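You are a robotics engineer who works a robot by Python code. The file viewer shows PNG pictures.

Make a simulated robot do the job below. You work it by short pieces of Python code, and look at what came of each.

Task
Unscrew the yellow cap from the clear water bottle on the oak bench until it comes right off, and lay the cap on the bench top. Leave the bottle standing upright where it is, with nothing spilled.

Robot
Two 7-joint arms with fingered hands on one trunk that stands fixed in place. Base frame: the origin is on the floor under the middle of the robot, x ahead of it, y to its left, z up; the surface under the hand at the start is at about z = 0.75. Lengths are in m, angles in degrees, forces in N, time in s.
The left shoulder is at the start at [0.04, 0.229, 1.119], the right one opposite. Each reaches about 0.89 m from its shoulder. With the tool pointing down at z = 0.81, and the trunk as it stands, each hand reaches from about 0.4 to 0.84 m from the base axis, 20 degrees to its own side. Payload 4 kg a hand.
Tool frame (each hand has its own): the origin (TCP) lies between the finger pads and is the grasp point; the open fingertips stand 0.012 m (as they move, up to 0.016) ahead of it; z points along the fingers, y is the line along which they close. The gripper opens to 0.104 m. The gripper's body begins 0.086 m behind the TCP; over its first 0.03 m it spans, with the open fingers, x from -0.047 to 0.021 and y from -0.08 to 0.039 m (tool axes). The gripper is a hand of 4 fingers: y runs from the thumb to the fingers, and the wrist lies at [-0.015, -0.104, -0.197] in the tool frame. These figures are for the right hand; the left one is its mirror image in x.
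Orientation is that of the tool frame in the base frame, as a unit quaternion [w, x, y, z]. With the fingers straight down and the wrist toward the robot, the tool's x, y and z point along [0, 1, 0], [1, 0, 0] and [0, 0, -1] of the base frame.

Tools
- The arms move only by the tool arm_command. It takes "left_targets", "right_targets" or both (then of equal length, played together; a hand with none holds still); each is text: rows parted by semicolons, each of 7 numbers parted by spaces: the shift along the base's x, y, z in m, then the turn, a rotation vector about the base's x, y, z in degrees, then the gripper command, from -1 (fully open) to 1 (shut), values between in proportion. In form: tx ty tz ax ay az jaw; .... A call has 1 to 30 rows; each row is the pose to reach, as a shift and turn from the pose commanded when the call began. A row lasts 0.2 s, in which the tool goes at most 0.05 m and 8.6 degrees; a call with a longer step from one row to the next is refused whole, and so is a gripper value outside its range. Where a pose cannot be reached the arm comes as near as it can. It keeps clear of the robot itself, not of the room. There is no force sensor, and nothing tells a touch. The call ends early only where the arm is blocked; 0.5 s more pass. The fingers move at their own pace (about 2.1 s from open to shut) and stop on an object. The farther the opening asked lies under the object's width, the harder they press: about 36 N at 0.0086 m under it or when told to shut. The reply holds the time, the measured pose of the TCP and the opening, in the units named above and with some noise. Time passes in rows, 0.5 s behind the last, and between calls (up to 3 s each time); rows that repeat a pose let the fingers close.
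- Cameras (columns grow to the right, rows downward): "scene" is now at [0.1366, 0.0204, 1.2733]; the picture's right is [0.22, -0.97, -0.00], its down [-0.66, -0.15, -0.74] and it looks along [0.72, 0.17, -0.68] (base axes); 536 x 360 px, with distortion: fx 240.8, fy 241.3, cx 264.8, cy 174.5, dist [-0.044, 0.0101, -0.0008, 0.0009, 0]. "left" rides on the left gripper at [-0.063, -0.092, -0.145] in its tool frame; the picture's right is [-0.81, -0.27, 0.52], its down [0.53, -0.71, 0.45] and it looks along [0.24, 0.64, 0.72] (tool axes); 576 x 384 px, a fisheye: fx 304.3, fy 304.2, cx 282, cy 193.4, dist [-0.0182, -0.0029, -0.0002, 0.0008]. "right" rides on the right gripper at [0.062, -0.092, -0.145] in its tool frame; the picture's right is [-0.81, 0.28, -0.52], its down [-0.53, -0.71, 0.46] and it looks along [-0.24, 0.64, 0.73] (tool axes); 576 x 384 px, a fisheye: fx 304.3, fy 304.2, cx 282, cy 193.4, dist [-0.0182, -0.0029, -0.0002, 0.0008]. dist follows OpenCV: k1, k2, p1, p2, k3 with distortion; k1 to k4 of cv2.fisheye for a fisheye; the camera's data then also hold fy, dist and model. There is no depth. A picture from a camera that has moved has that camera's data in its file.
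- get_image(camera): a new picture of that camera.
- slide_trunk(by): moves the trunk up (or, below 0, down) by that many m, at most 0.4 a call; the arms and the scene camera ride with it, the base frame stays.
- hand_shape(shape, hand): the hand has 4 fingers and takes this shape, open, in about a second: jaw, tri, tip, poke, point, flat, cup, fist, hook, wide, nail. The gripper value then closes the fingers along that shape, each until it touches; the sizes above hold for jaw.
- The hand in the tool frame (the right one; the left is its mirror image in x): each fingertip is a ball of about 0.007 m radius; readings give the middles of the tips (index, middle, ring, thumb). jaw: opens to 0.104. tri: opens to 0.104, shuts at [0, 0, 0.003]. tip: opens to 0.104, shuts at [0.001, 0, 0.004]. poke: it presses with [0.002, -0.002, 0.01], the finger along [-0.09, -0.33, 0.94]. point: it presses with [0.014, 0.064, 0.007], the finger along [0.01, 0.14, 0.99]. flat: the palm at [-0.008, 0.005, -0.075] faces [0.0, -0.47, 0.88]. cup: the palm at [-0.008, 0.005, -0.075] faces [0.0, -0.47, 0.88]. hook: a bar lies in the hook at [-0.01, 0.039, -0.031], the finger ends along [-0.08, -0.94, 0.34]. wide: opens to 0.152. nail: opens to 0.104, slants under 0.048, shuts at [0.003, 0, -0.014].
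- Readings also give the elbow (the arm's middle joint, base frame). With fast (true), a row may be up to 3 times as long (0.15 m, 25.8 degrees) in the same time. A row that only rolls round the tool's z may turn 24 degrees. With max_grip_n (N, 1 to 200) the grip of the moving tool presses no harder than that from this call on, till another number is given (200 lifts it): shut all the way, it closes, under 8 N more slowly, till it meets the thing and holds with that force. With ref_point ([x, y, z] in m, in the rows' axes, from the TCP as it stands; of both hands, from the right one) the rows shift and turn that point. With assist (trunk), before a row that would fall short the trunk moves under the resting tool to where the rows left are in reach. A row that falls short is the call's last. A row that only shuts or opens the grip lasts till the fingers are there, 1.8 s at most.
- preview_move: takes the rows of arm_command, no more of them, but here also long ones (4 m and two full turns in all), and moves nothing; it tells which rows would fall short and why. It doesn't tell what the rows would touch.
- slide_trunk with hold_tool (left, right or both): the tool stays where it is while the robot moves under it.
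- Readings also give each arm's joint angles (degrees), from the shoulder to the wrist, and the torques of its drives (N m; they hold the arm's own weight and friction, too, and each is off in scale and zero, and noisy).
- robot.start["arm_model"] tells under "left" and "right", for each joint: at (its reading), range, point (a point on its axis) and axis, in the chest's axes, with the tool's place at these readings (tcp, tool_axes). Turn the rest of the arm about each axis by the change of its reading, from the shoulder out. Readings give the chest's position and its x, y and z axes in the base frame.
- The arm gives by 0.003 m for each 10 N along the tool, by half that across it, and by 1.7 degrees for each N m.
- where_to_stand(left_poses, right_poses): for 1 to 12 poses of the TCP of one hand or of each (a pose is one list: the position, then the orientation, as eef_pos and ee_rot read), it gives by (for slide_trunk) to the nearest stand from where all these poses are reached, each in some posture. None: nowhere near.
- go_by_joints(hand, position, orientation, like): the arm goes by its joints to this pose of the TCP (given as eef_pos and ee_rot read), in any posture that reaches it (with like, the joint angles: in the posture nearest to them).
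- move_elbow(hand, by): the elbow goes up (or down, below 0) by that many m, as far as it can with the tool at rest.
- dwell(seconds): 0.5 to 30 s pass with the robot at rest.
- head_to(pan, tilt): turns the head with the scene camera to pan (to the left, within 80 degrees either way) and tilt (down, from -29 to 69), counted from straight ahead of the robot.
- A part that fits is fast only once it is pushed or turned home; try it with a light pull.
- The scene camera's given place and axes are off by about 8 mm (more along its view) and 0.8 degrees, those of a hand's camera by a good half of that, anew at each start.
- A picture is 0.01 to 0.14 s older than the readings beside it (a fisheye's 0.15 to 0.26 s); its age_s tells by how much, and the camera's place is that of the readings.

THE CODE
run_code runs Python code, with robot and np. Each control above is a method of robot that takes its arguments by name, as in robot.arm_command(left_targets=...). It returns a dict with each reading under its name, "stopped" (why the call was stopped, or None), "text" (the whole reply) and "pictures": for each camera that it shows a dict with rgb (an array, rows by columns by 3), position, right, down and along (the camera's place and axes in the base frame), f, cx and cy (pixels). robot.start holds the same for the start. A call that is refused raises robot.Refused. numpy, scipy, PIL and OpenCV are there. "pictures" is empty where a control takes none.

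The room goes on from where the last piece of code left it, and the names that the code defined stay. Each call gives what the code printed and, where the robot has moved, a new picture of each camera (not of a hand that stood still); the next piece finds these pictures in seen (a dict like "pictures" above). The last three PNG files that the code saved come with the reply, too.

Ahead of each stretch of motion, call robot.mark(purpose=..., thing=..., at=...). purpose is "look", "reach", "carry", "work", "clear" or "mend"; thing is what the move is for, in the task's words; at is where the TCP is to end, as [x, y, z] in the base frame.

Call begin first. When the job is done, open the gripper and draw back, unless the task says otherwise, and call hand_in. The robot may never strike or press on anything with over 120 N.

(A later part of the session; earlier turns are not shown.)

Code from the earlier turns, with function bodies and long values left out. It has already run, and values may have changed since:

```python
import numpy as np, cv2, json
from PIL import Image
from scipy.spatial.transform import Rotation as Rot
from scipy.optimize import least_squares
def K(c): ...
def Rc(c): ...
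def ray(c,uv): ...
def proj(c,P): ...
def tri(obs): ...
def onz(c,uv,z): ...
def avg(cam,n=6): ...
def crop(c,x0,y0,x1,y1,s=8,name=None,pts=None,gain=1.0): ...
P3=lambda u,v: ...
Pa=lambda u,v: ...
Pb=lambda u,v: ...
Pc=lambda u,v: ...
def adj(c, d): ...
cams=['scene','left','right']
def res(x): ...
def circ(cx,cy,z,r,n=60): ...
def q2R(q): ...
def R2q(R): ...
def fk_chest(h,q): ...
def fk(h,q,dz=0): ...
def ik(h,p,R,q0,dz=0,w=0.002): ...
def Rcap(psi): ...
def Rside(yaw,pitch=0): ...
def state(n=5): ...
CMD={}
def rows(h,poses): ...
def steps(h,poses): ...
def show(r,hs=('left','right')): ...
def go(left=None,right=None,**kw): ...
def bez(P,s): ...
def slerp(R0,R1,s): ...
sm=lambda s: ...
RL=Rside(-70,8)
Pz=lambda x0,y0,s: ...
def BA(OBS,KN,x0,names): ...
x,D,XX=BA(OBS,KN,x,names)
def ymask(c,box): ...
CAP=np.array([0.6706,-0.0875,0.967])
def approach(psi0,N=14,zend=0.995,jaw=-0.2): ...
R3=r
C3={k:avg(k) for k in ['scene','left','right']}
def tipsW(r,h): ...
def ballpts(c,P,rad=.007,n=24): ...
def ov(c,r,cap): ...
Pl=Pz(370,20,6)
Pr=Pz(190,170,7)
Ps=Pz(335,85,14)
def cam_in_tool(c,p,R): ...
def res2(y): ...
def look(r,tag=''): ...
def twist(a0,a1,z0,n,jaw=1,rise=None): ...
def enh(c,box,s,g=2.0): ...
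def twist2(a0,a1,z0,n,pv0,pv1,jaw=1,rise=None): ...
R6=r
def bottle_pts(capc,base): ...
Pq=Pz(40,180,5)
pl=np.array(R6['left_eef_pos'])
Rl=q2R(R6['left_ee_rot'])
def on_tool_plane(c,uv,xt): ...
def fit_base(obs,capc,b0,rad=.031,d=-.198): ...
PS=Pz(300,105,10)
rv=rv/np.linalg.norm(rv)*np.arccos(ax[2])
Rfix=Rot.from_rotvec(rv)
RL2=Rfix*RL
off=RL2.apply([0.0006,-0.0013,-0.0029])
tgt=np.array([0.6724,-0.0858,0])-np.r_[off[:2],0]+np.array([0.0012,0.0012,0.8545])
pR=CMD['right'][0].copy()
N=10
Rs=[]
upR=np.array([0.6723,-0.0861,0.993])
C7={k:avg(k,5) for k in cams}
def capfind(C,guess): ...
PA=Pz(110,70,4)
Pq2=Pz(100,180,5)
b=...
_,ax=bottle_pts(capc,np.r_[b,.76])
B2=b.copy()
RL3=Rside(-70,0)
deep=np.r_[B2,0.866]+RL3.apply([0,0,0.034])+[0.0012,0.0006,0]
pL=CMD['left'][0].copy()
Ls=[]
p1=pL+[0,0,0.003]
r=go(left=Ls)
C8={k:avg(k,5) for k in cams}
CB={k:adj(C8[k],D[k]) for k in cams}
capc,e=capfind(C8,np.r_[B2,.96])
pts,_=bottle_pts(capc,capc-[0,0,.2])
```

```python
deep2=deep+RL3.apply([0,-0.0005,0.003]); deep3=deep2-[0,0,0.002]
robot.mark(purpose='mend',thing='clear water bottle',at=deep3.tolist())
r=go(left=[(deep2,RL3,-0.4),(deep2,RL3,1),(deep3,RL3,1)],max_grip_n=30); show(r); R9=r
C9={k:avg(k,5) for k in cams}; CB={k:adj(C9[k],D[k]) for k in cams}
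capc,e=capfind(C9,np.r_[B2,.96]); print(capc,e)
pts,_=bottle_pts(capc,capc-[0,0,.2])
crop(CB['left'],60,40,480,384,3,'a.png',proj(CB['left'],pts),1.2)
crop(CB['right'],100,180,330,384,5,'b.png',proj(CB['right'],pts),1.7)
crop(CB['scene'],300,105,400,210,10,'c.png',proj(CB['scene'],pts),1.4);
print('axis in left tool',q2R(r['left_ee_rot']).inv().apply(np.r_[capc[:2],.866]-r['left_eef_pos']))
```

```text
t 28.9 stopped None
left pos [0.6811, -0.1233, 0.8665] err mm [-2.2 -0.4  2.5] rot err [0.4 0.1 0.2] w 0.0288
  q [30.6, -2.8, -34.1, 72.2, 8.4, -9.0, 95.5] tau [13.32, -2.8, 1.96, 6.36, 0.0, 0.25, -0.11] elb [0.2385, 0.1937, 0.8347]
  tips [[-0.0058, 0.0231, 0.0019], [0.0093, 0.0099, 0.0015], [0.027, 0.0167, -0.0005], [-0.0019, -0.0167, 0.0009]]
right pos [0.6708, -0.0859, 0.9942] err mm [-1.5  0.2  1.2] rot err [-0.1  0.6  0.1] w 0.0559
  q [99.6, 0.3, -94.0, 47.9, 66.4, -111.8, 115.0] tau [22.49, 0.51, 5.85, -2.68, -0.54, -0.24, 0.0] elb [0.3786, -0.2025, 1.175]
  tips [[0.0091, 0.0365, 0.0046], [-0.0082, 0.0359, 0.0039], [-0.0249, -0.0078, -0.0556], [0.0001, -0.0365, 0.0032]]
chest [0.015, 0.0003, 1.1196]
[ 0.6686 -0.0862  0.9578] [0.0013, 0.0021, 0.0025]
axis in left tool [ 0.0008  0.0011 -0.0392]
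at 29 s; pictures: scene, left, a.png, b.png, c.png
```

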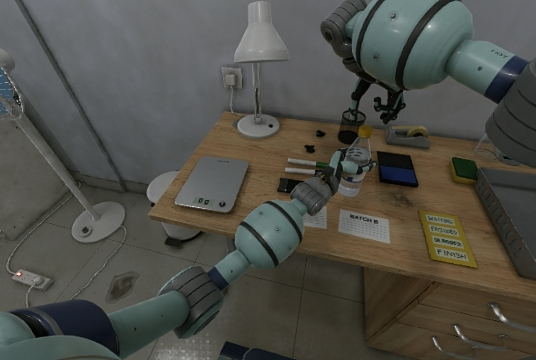

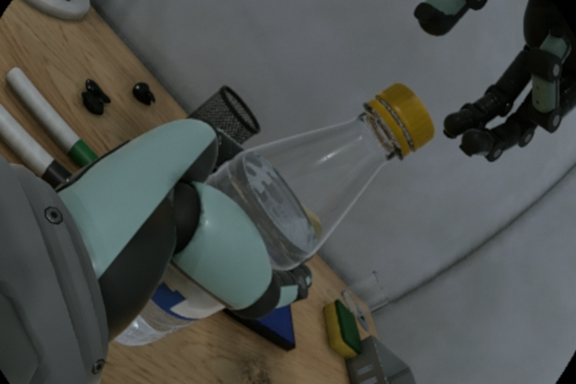

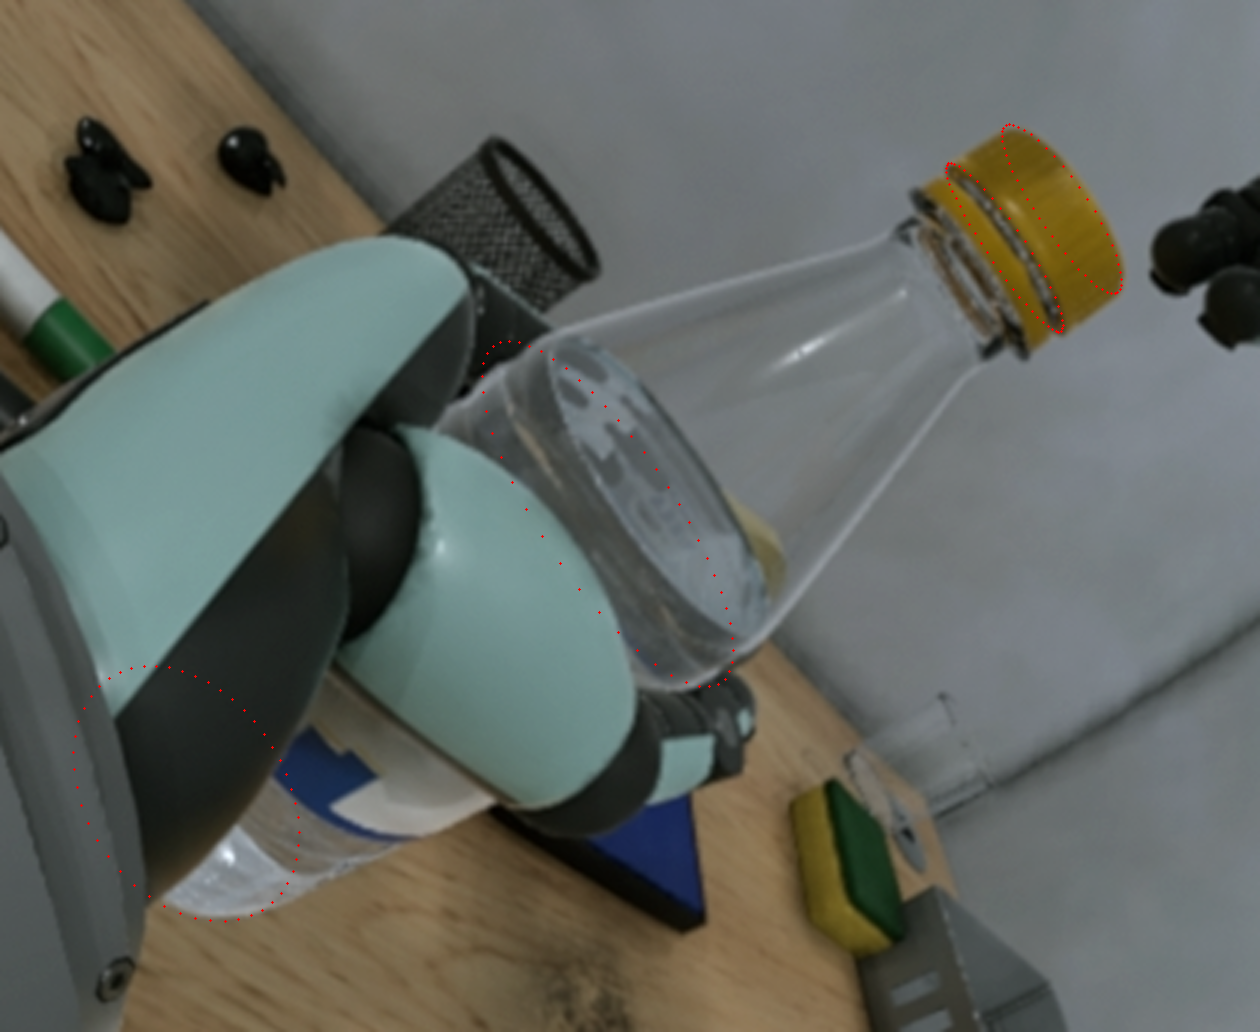

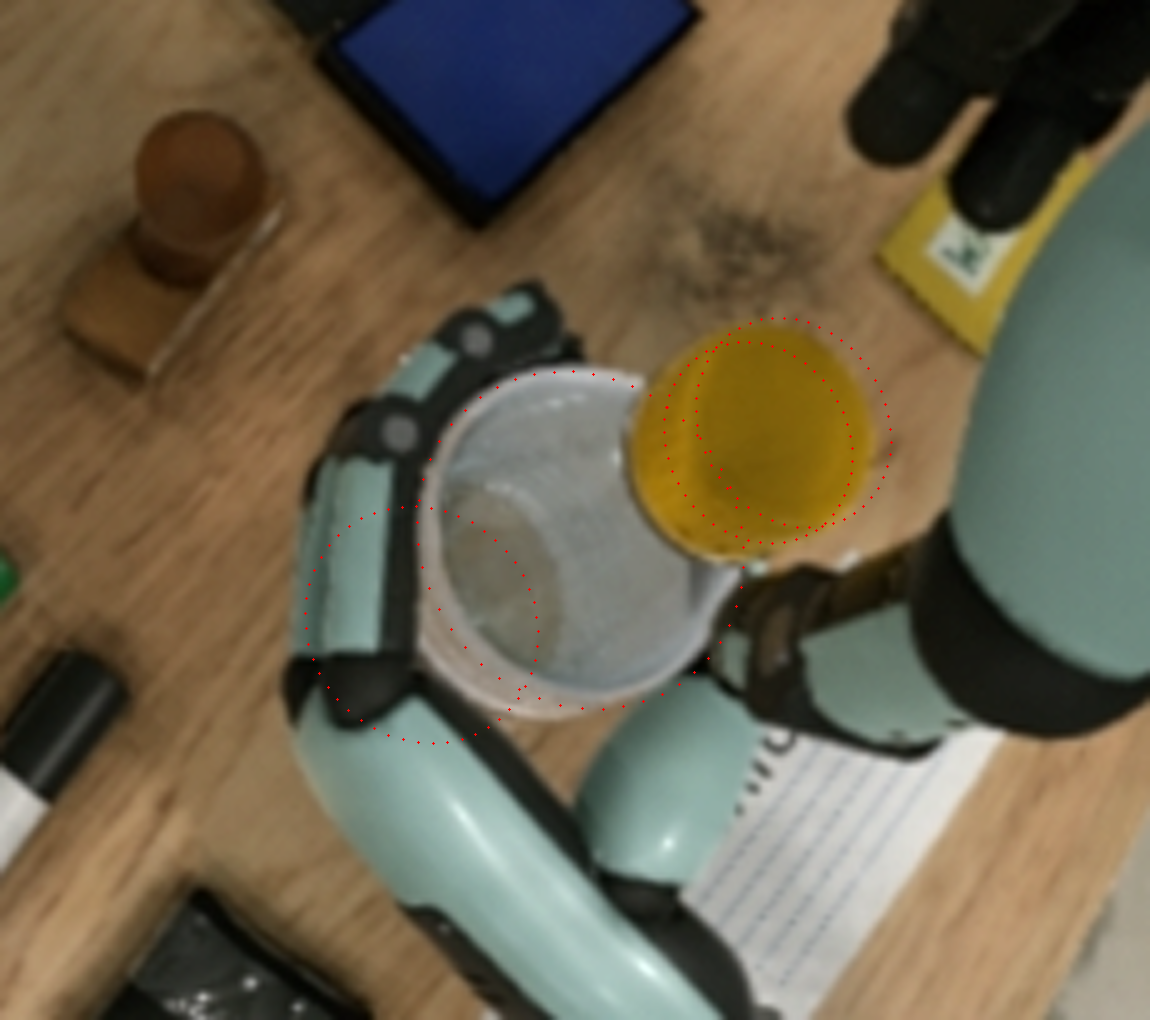

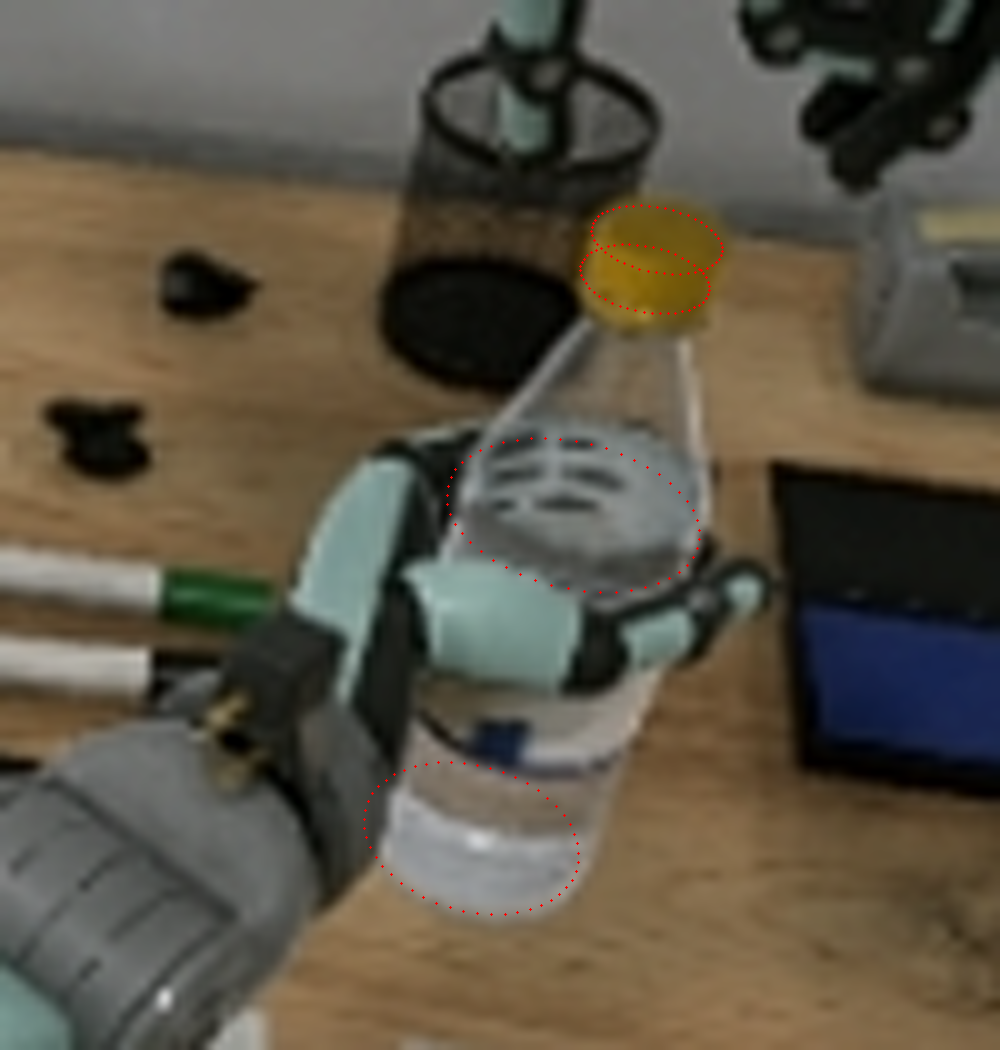

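```python
def hullc(q):
    h=cv2.convexHull(np.array(q,np.float32)); m=cv2.moments(h); return np.array([m['m10']/m['m00'],m['m01']/m['m00'],np.sqrt(m['m00']/np.pi)])
def capblob(c,guess,s=6):
    q=proj(c,guess)[0]; rad=0.032*c['f']/np.linalg.norm(guess-c['position'])
    x0,y0,x1,y1=int(max(0,q[0]-rad)),int(max(0,q[1]-rad)),int(q[0]+rad),int(q[1]+rad)
    im=crop(c,x0,y0,x1,y1,s).astype(float)
    v=((im[...,0]+im[...,1])/2-im[...,2])/(im.sum(-1)/3+10)
    m=(v>0.72).astype(np.uint8); m=cv2.morphologyEx(m,cv2.MORPH_OPEN,np.ones((7,7))); m2=cv2.dilate(m,np.ones((25,25)))
    n,lab,st,ce=cv2.connectedComponentsWithStats(m2); k=1+np.argmax(st[1:,4]); yy,xx=np.nonzero((lab==k)&(m>0))
    return hullc(np.c_[(xx+.5)/s-.5+x0,(yy+.5)/s-.5+y0])
def capmodel(c,top,h=.0155): return hullc(proj(c,np.vstack([circ(*top,.0135),circ(top[0],top[1],top[2]-.0015,.0148),circ(top[0],top[1],top[2]-h,.0148)])))
def relfit(C,r,tipobs,guess,use=cams):
    pt=np.array(r['right_eef_pos']); Rt=q2R(r['right_ee_rot']); Tt=np.array(r['right_fingertips'])
    bl={k:capblob(adj(C[k],D[k]),guess-[0,0,.007]) for k in use}
    def f(y):
        cap=y[:3]; dh=y[3:6]; dD={k:y[6+6*i:12+6*i] for i,k in enumerate(cams)}
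        cc={k:adj(C[k],D[k]+dD[k]) for k in cams}; cc['right']['position']=cc['right']['position']+dh
        T=pt+dh+Rt.apply(Tt); rr=[]
        for k in use: rr+=list((capmodel(cc[k],cap)-bl[k])[:2]/0.6)
        for k,i,uv,s in tipobs: rr+=list((proj(cc[k],T[i])[0]-uv)/s)
        rr+=list(dh/0.001)
        for k in cams: rr+=list(dD[k][:3]/0.0015)+list(dD[k][3:]/np.radians(.2))
        return np.array(rr)
    y0=np.r_[guess,np.zeros(21)]
    for it in range(5):
        f0=f(y0); J=np.array([(f(y0+1e-4*e)-f0)/1e-4 for e in np.eye(24)]).T; y0=y0-np.linalg.lstsq(J,f0,rcond=None)[0]
    print('cost',.5*(f(y0)**2).sum(),'cap(reading frame)',y0[:3]-y0[3:6],'in tool',Rt.inv().apply(y0[:3]-y0[3:6]-pt),'radii',{k:(round(bl[k][2],1),round(capmodel(adj(C[k],D[k]),y0[:3])[2],1)) for k in use})
    return y0[:3]-y0[3:6]
print('check on the earlier view')
relfit(C3,R3,[('left',0,Pl(637,712),1),('left',1,Pl(735,815),1),('right',0,Pr(633,237),1),('right',1,Pr(773,323),1),('scene',0,Ps(688,440),.5),('scene',1,Ps(726,500),.5),('scene',3,Ps(268,468),.5)],CAP)
T9=tipsW(R9,'right')
crop(CB['left'],350,0,560,180,7,'a.png',ov(CB['left'],R9,np.array([.6695,-.0855,.965])),1.5)
crop(CB['right'],190,170,350,350,7,'b.png',ov(CB['right'],R9,np.array([.6695,-.0855,.965])),1.9)
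crop(CB['scene'],335,85,415,150,14,'c.png',ov(CB['scene'],R9,np.array([.6695,-.0855,.965])),1.5);
```

```text
check on the earlier view
cost 3.7702938920707276 cap(reading frame) [ 0.6717 -0.0867  0.9654] in tool [ 0.0028 -0.0011  0.0276] radii {'scene': (np.float64(6.1), np.float64(6.6)), 'left': (np.float64(25.0), np.float64(24.9)), 'right': (np.float64(23.6), np.float64(22.7))}
at 29 s; pictures: a.png, b.png, c.png
```

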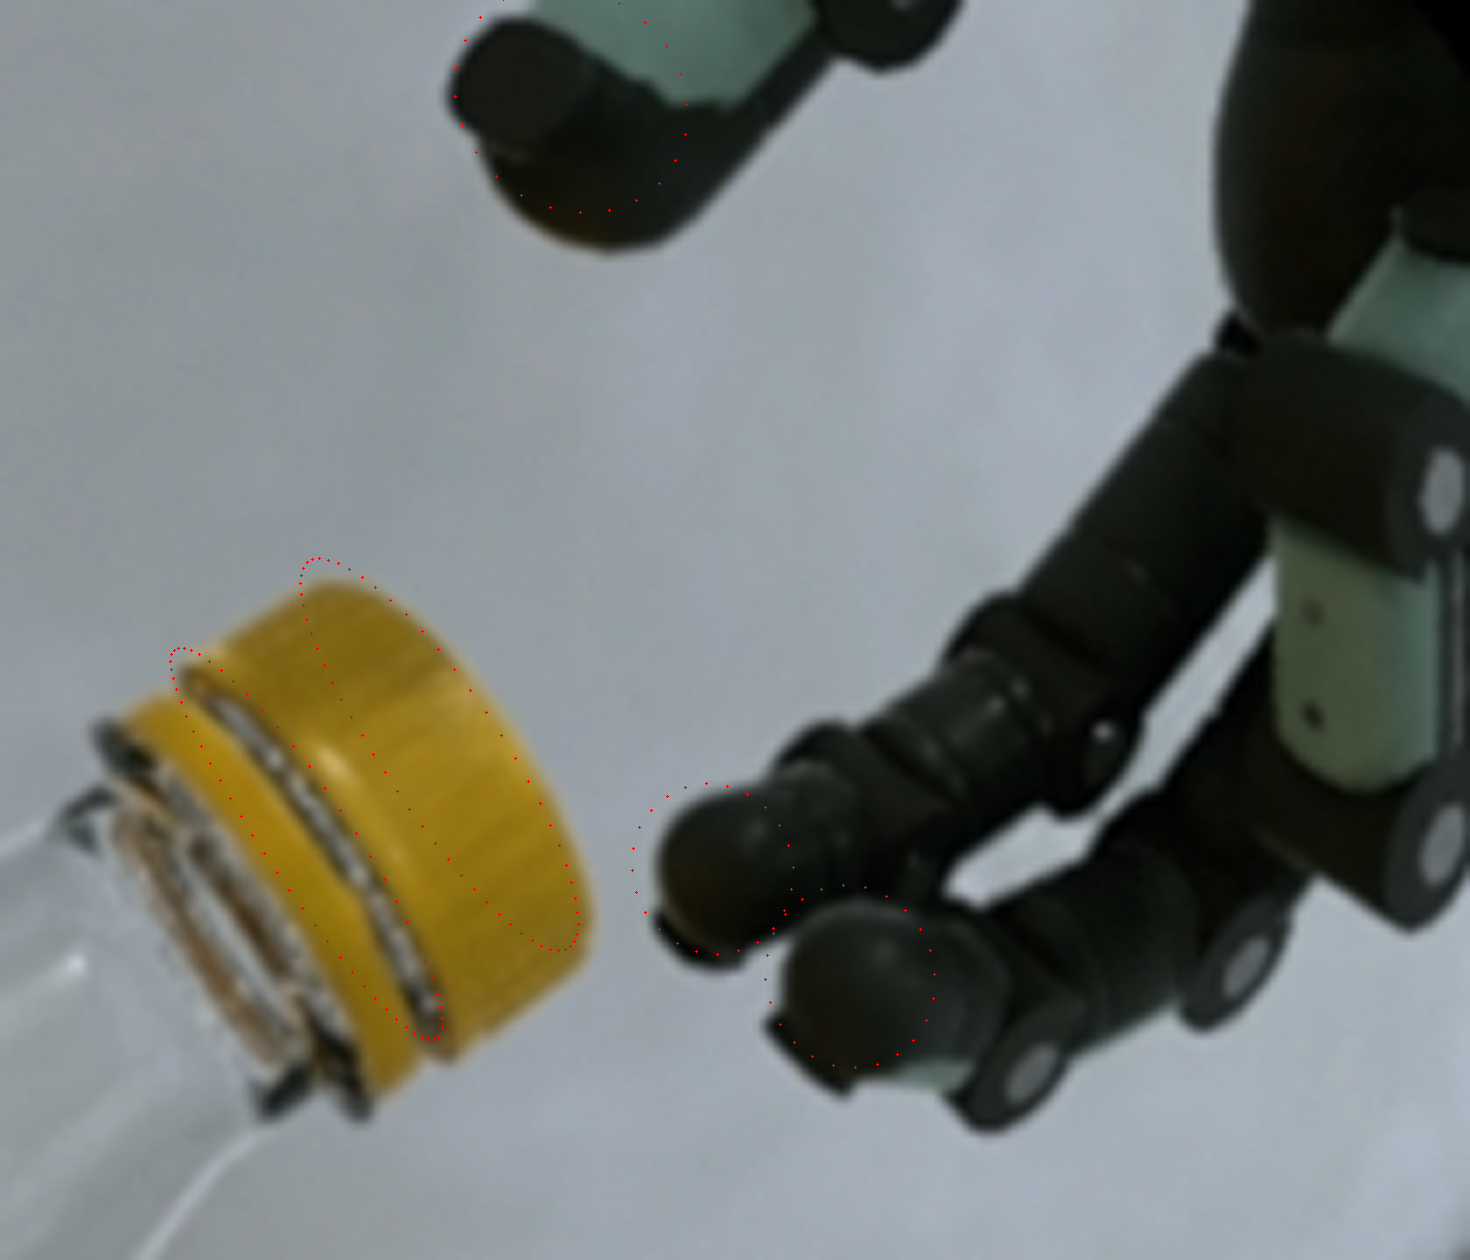

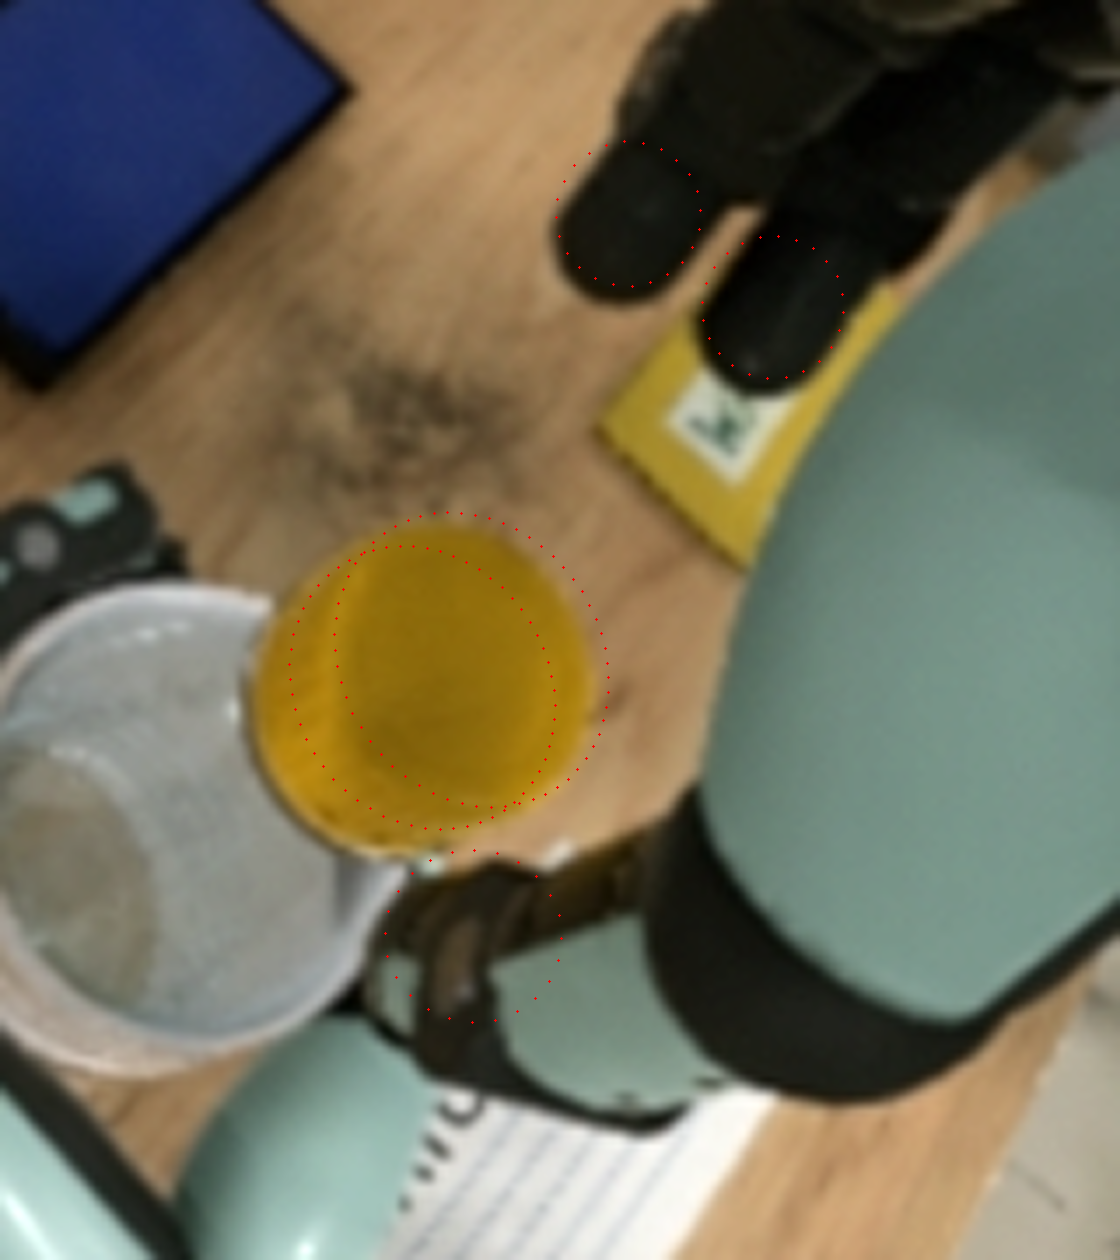

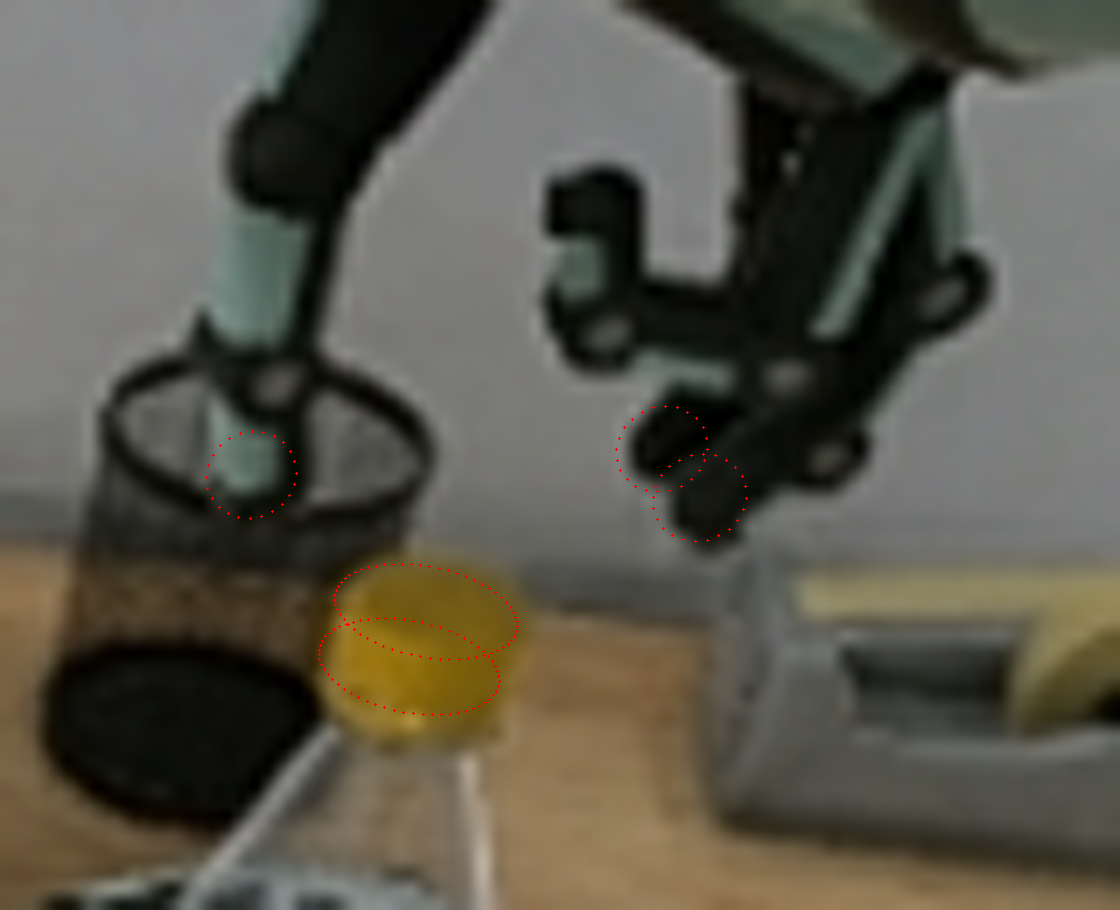

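```python
Pl2=Pz(350,0,7)
cap9=relfit(C9,R9,[('left',0,Pl2(735,866),1),('left',1,Pl2(868,985),1),('right',0,Pr(625,232),1),('right',1,Pr(768,324),1),('scene',0,Ps(670,446),.5),('scene',1,Ps(708,505),.5),('scene',3,Ps(252,474),.5)],np.array([.6695,-.0855,.965]))
```

```text
cost 3.370969218823465 cap(reading frame) [ 0.6704 -0.086   0.9648] in tool [-0.0002 -0.      0.0294] radii {'scene': (np.float64(6.4), np.float64(6.5)), 'left': (np.float64(28.3), np.float64(29.4)), 'right': (np.float64(23.1), np.float64(22.6))}
at 29 s; pictures: none, as the robot has not moved
```

```python
AX=np.array([0.6723,-0.0861,0]); pv=np.array([-0.003,0,0]); JG=0.6; Z0=0.9612
GC=np.r_[AX[:2],Z0]-Rcap(-75).apply(pv)
p0=CMD['right'][0]
P=[(np.r_[p0[:2]+(GC[:2]-p0[:2])*min(1,s*1.6),p0[2]+(GC[2]-p0[2])*s],Rcap(-75),j) for s,j in [(.3,-.05),(.7,0.0),(.93,0.05),(1,0.1)]]+[(GC,Rcap(-75),JG)]
robot.mark(purpose='reach',thing='yellow cap',at=GC.tolist())
r=go(right=P); show(r); R10=r
C10={k:avg(k,4) for k in ['left','right']}
def circle3(r):
    T=np.array(r['right_fingertips'])[[0,1,3],:2]; A=2*(T[1:]-T[0]); b=(T[1:]**2).sum(1)-(T[0]**2).sum(); c=np.linalg.solve(A,b); return c,np.linalg.norm(T[0]-c)
print(circle3(r))
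c3,rad3=circle3(r)
if abs(c3[0])<0.005 and 0.017<rad3<0.025:
    robot.mark(purpose='work',thing='yellow cap',at=GC.tolist())
    r=go(right=twist2(-75,-45,Z0,5,pv,pv,jaw=JG)); show(r); R11=r; print(circle3(r))
C11={k:avg(k,4) for k in cams}
Image.fromarray(np.hstack([crop(C[ 'left'],340,40,480,190,6,None,None,1.4) for C in (C10,C11)])).save('a.png')
Image.fromarray(np.hstack([crop(C['right'],200,180,350,340,5,None,None,1.9) for C in (C10,C11)])).save('b.png')
Image.fromarray(np.hstack([crop(C['left'],100,70,460,370,2,None,None,1.3) for C in (C10,C11)])).save('c.png')
```

```text
t 31.3 stopped None
left pos [0.6807, -0.125, 0.8659] err mm [-2.6 -2.1  1.9] rot err [0.4 0.1 0.2] w 0.0285
  q [30.6, -2.9, -34.1, 72.3, 8.3, -9.1, 95.4] tau [12.75, -2.39, 3.79, 6.31, -0.14, 0.03, -0.1] elb [0.2347, 0.1931, 0.8378]
  tips [[-0.0059, 0.0217, 0.002], [0.0093, 0.0099, 0.0015], [0.027, 0.0157, -0.0028], [-0.001, -0.0179, 0.0011]]
right pos [0.6735, -0.0845, 0.962] err mm [-1.7  0.8  0.8] rot err [-0.1  0.5  0.2] w 0.0234
  q [96.6, 0.1, -94.3, 47.8, 64.8, -109.8, 116.2] tau [23.21, 1.36, 5.62, -3.02, -0.54, -0.86, -0.04] elb [0.3808, -0.2014, 1.1565]
  tips [[0.0081, 0.0169, 0.0026], [-0.0117, 0.0195, 0.0027], [-0.0247, -0.0067, -0.0605], [0.0013, -0.0167, 0.0016]]
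chest [0.0152, 0.0004, 1.1196]
(array([-0.0039,  0.0018]), np.float64(0.01927777381714515))
t 32.8 stopped None
left pos [0.6817, -0.1224, 0.8663] err mm [-1.6  0.5  2.3] rot err [0.4 0.2 0.4] w 0.0284
  q [30.4, -3.3, -33.5, 72.5, 8.0, -9.4, 95.3] tau [10.9, -2.56, 1.4, 4.76, -0.19, -0.44, -0.15] elb [0.2354, 0.1932, 0.8356]
  tips [[-0.0059, 0.0217, 0.002], [0.0093, 0.0099, 0.0015], [0.027, 0.0157, -0.0028], [-0.001, -0.0179, 0.0011]]
right pos [0.6706, -0.0845, 0.962] err mm [-3.8 -0.5  0.5] rot err [-0.1  0.2 -0.3] w 0.0236
  q [99.5, 11.7, -97.1, 70.0, 63.8, -96.4, 101.4] tau [19.75, -0.74, 8.05, -2.81, -0.67, 0.36, -0.22] elb [0.3806, -0.2665, 1.1716]
  tips [[0.0081, 0.0169, 0.0026], [-0.009, 0.019, 0.0037], [-0.0246, -0.0037, -0.0659], [0.0061, -0.0179, 0.0024]]
chest [0.0139, -0.0006, 1.1175]
(array([-0.0026,  0.0001]), np.float64(0.01997692998532053))
at 33 s; pictures: scene, right, a.png, b.png, c.png
```

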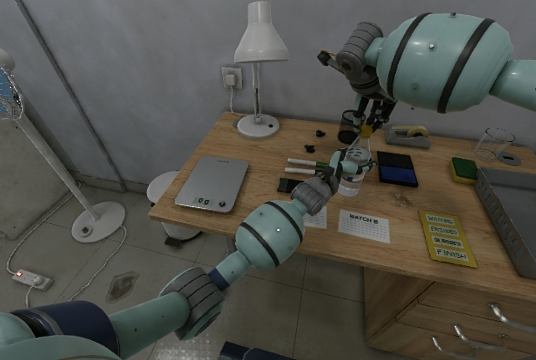

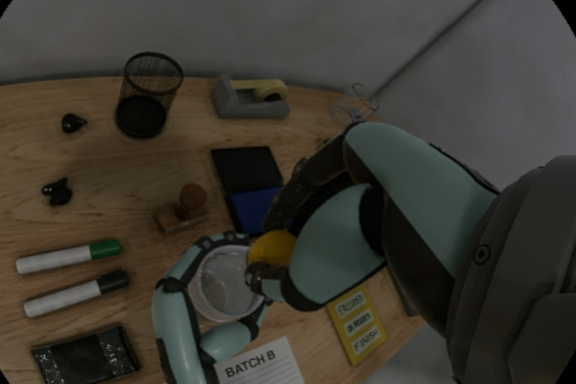

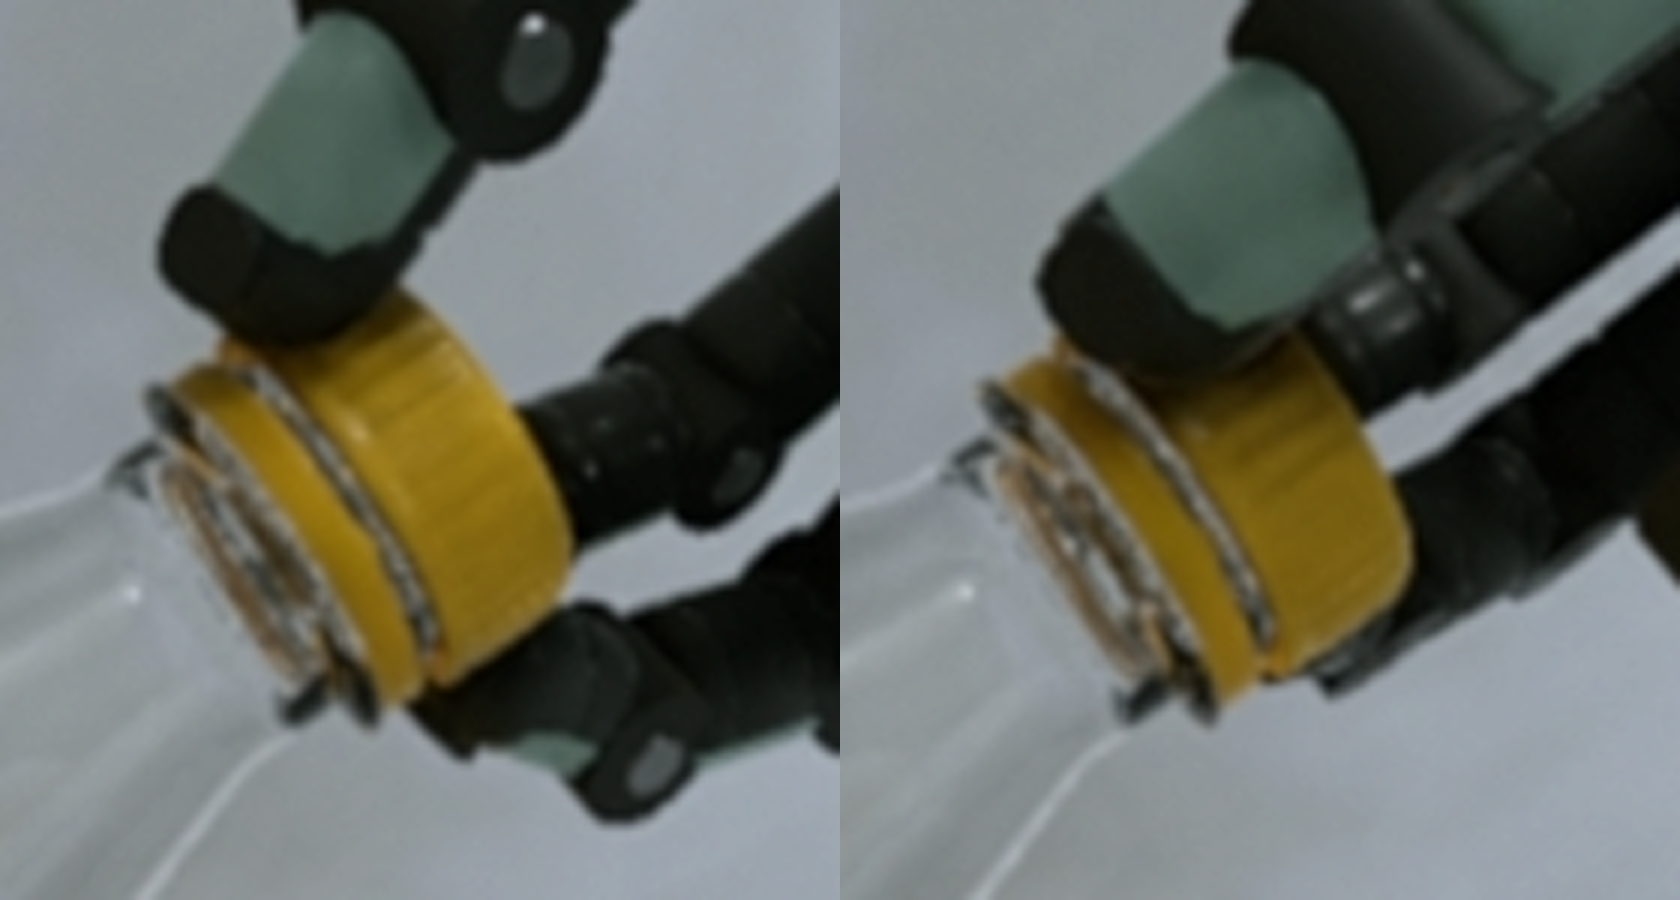

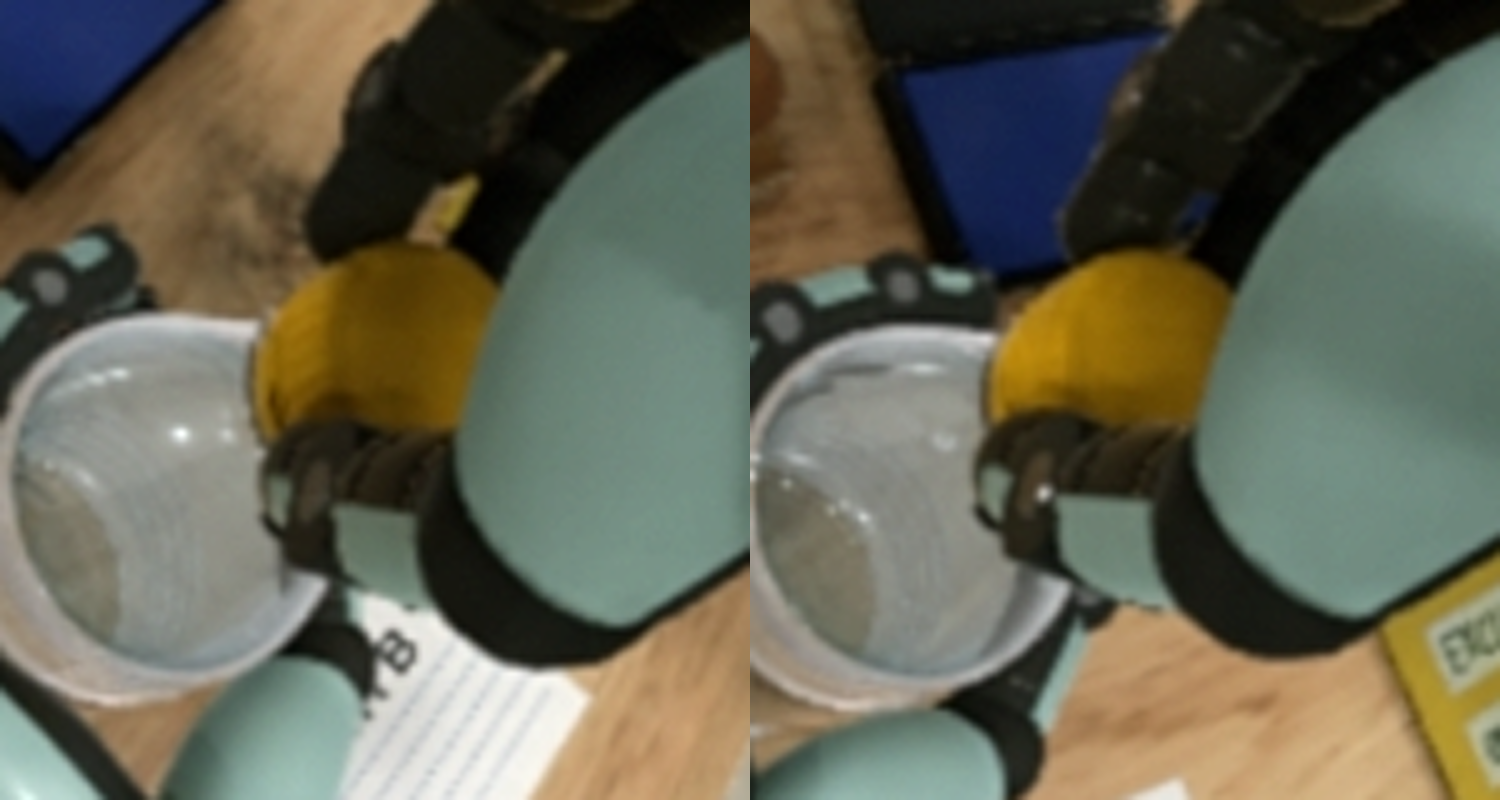

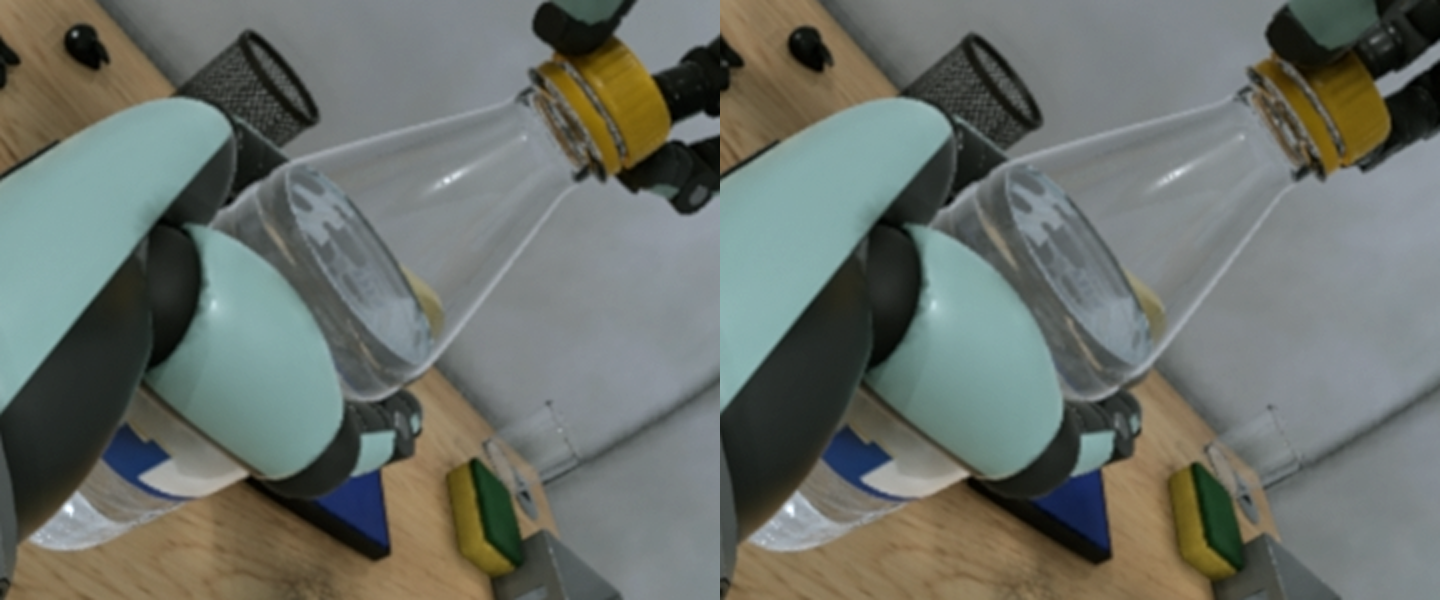

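```python
from scipy.ndimage import map_coordinates
cref=adj(C9['left'],D['left']); capL=np.array([.6690,-.0864,.9648])
def unwrap(c,angs=np.arange(-60,60.1,.5),zs=np.arange(-.024,.016,.0001)):
    d=cref['position'][:2]-capL[:2]; a0=np.arctan2(d[1],d[0]); A,Z=np.meshgrid(a0+np.radians(angs),zs)
    P=np.c_[capL[0]+.0148*np.cos(A).ravel(),capL[1]+.0148*np.sin(A).ravel(),capL[2]+Z.ravel()]
    q=proj(cref,P); return np.stack([map_coordinates(c['rgb'][...,k].astype(float),[q[:,1],q[:,0]],order=3).reshape(A.shape) for k in range(3)],-1),angs,zs
def edges(c,lo=5,hi=30):
    U,angs,zs=unwrap(c); u=U[:,(angs>lo)&(angs<hi)].mean(1); v=((u[:,0]+u[:,1])/2-u[:,2])/(u.sum(1)/3+10)
    th=0.5*np.percentile(v,90); i=np.nonzero((v[1:]>th)!=(v[:-1]>th))[0]
    return np.round([1000*(zs[k]+(th-v[k])/(v[k+1]-v[k])*.0001) for k in i],2)
def strip(Cs,name='a.png'):
    ims=[cv2.resize(np.clip(unwrap(c)[0][::-1]*1.5,0,255).astype(np.uint8),None,fx=2,fy=2) for c in Cs]; Image.fromarray(np.hstack(ims)).save(name)
for C in (C9,C10,C11): print(edges(C['left']),edges(C['left'],25,50))
strip([C9['left'],C10['left'],C11['left']])
```

```text
[-16.76 -12.79 -11.13   0.66] [-16.77 -12.97 -11.05   0.62]
[-16.88 -12.81 -11.29   1.48] [-16.77 -13.01 -11.15   1.97]
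[-16.94 -12.96 -11.26   0.52] [-16.9  -13.08 -11.25   0.92]
at 33 s; pictures: a.png
```

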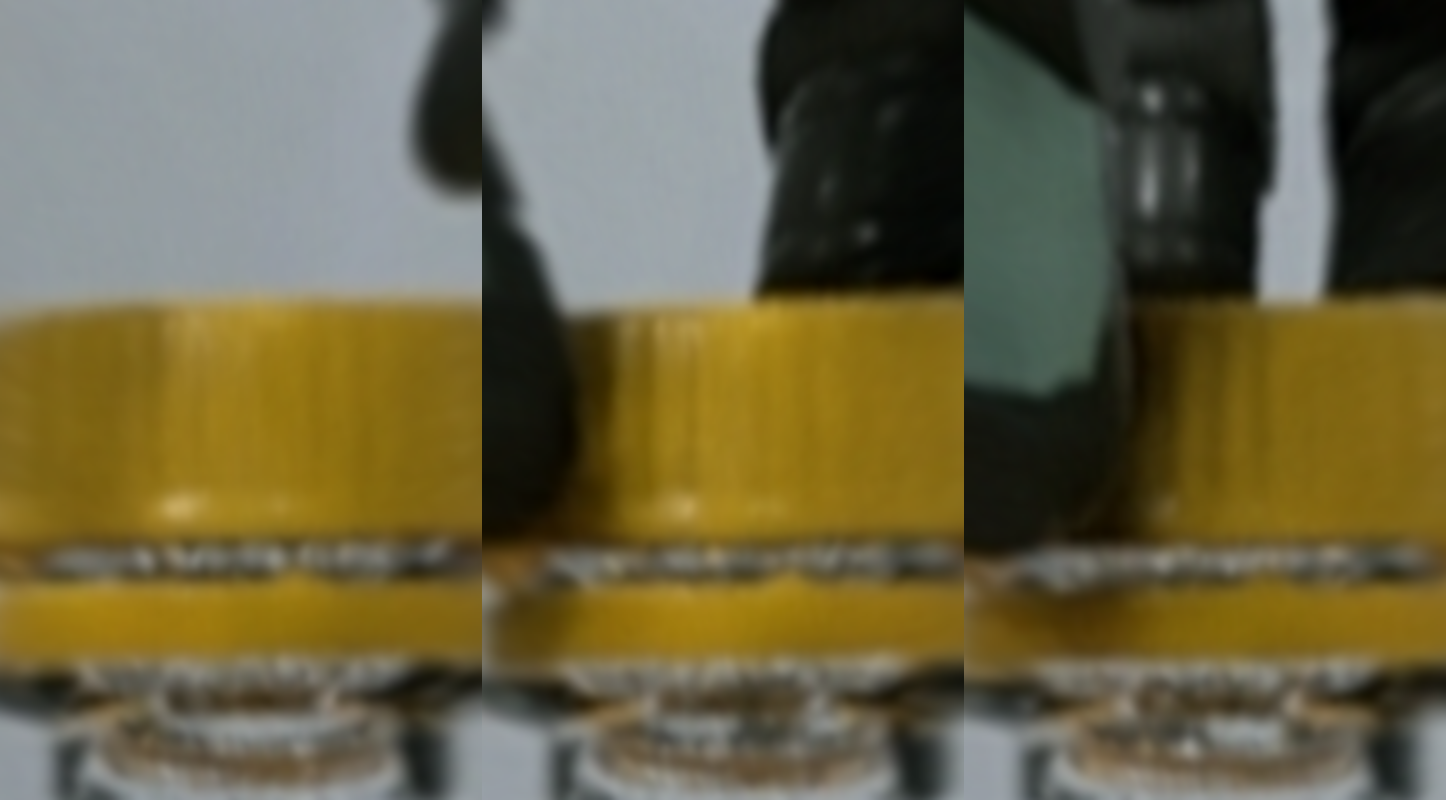

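```python
pvb=np.array([-0.0015,0,0])
robot.mark(purpose='work',thing='yellow cap',at=CMD['right'][0].tolist())
r=go(right=twist2(-45,5,CMD['right'][0][2],7,pv,pvb,jaw=JG)); show(r); R12=r; print(circle3(r))
C12={k:avg(k,6) for k in cams}
for C in (C9,C11,C12): print(edges(C['left'],-45,-25),edges(C['left']),edges(C['left'],25,50))
strip([C9['left'],C11['left'],C12['left']],'c.png')
Image.fromarray(np.hstack([crop(C[ 'left'],340,40,480,190,6,None,None,1.4) for C in (C11,C12)])).save('a.png')
Image.fromarray(np.hstack([crop(C['right'],200,180,350,340,5,None,None,1.9) for C in (C11,C12)])).save('b.png')
```

```text
t 34.7 stopped None
left pos [0.6802, -0.127, 0.867] err mm [-3.1 -4.1  3. ] rot err [ 1.  -0.1  0.6] w 0.0283
  q [30.4, -3.7, -33.5, 72.7, 7.3, -10.0, 94.9] tau [12.44, 0.67, 5.32, 4.77, 0.1, 0.0, 0.13] elb [0.2369, 0.1903, 0.8362]
  tips [[-0.0059, 0.0217, 0.002], [0.0093, 0.0099, 0.0015], [0.0265, 0.0178, -0.0018], [0.0002, -0.0179, 0.0006]]
right pos [0.6698, -0.0816, 0.9634] err mm [-2.4  3.   1.5] rot err [ 0.  -0.5  0.2] w 0.0202
  q [97.9, 26.9, -93.4, 85.2, 65.0, -68.9, 58.9] tau [20.69, 4.42, 8.42, -3.97, -1.07, -0.99, -0.32] elb [0.3583, -0.3608, 1.156]
  tips [[0.0084, 0.0131, 0.0029], [-0.0088, 0.0173, 0.0038], [-0.0246, -0.0037, -0.0659], [0.005, -0.0122, 0.0011]]
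chest [0.0141, -0.0006, 1.117]
(array([-0.0035,  0.0018]), np.float64(0.01637587967239634))
[-17.05 -13.08 -11.32   0.31] [-16.76 -12.79 -11.13   0.66] [-16.77 -12.97 -11.05   0.62]
[-20.11 -18.81 -17.42 -13.22 -11.38  -6.04] [-16.94 -12.96 -11.26   0.52] [-16.9  -13.08 -11.25   0.92]
[-17.92  -9.8 ] [-17.37 -13.29 -11.7   -1.31] [-17.31 -13.26 -11.61   0.14]
at 35 s; pictures: scene, right, left, c.png, a.png, b.png
```

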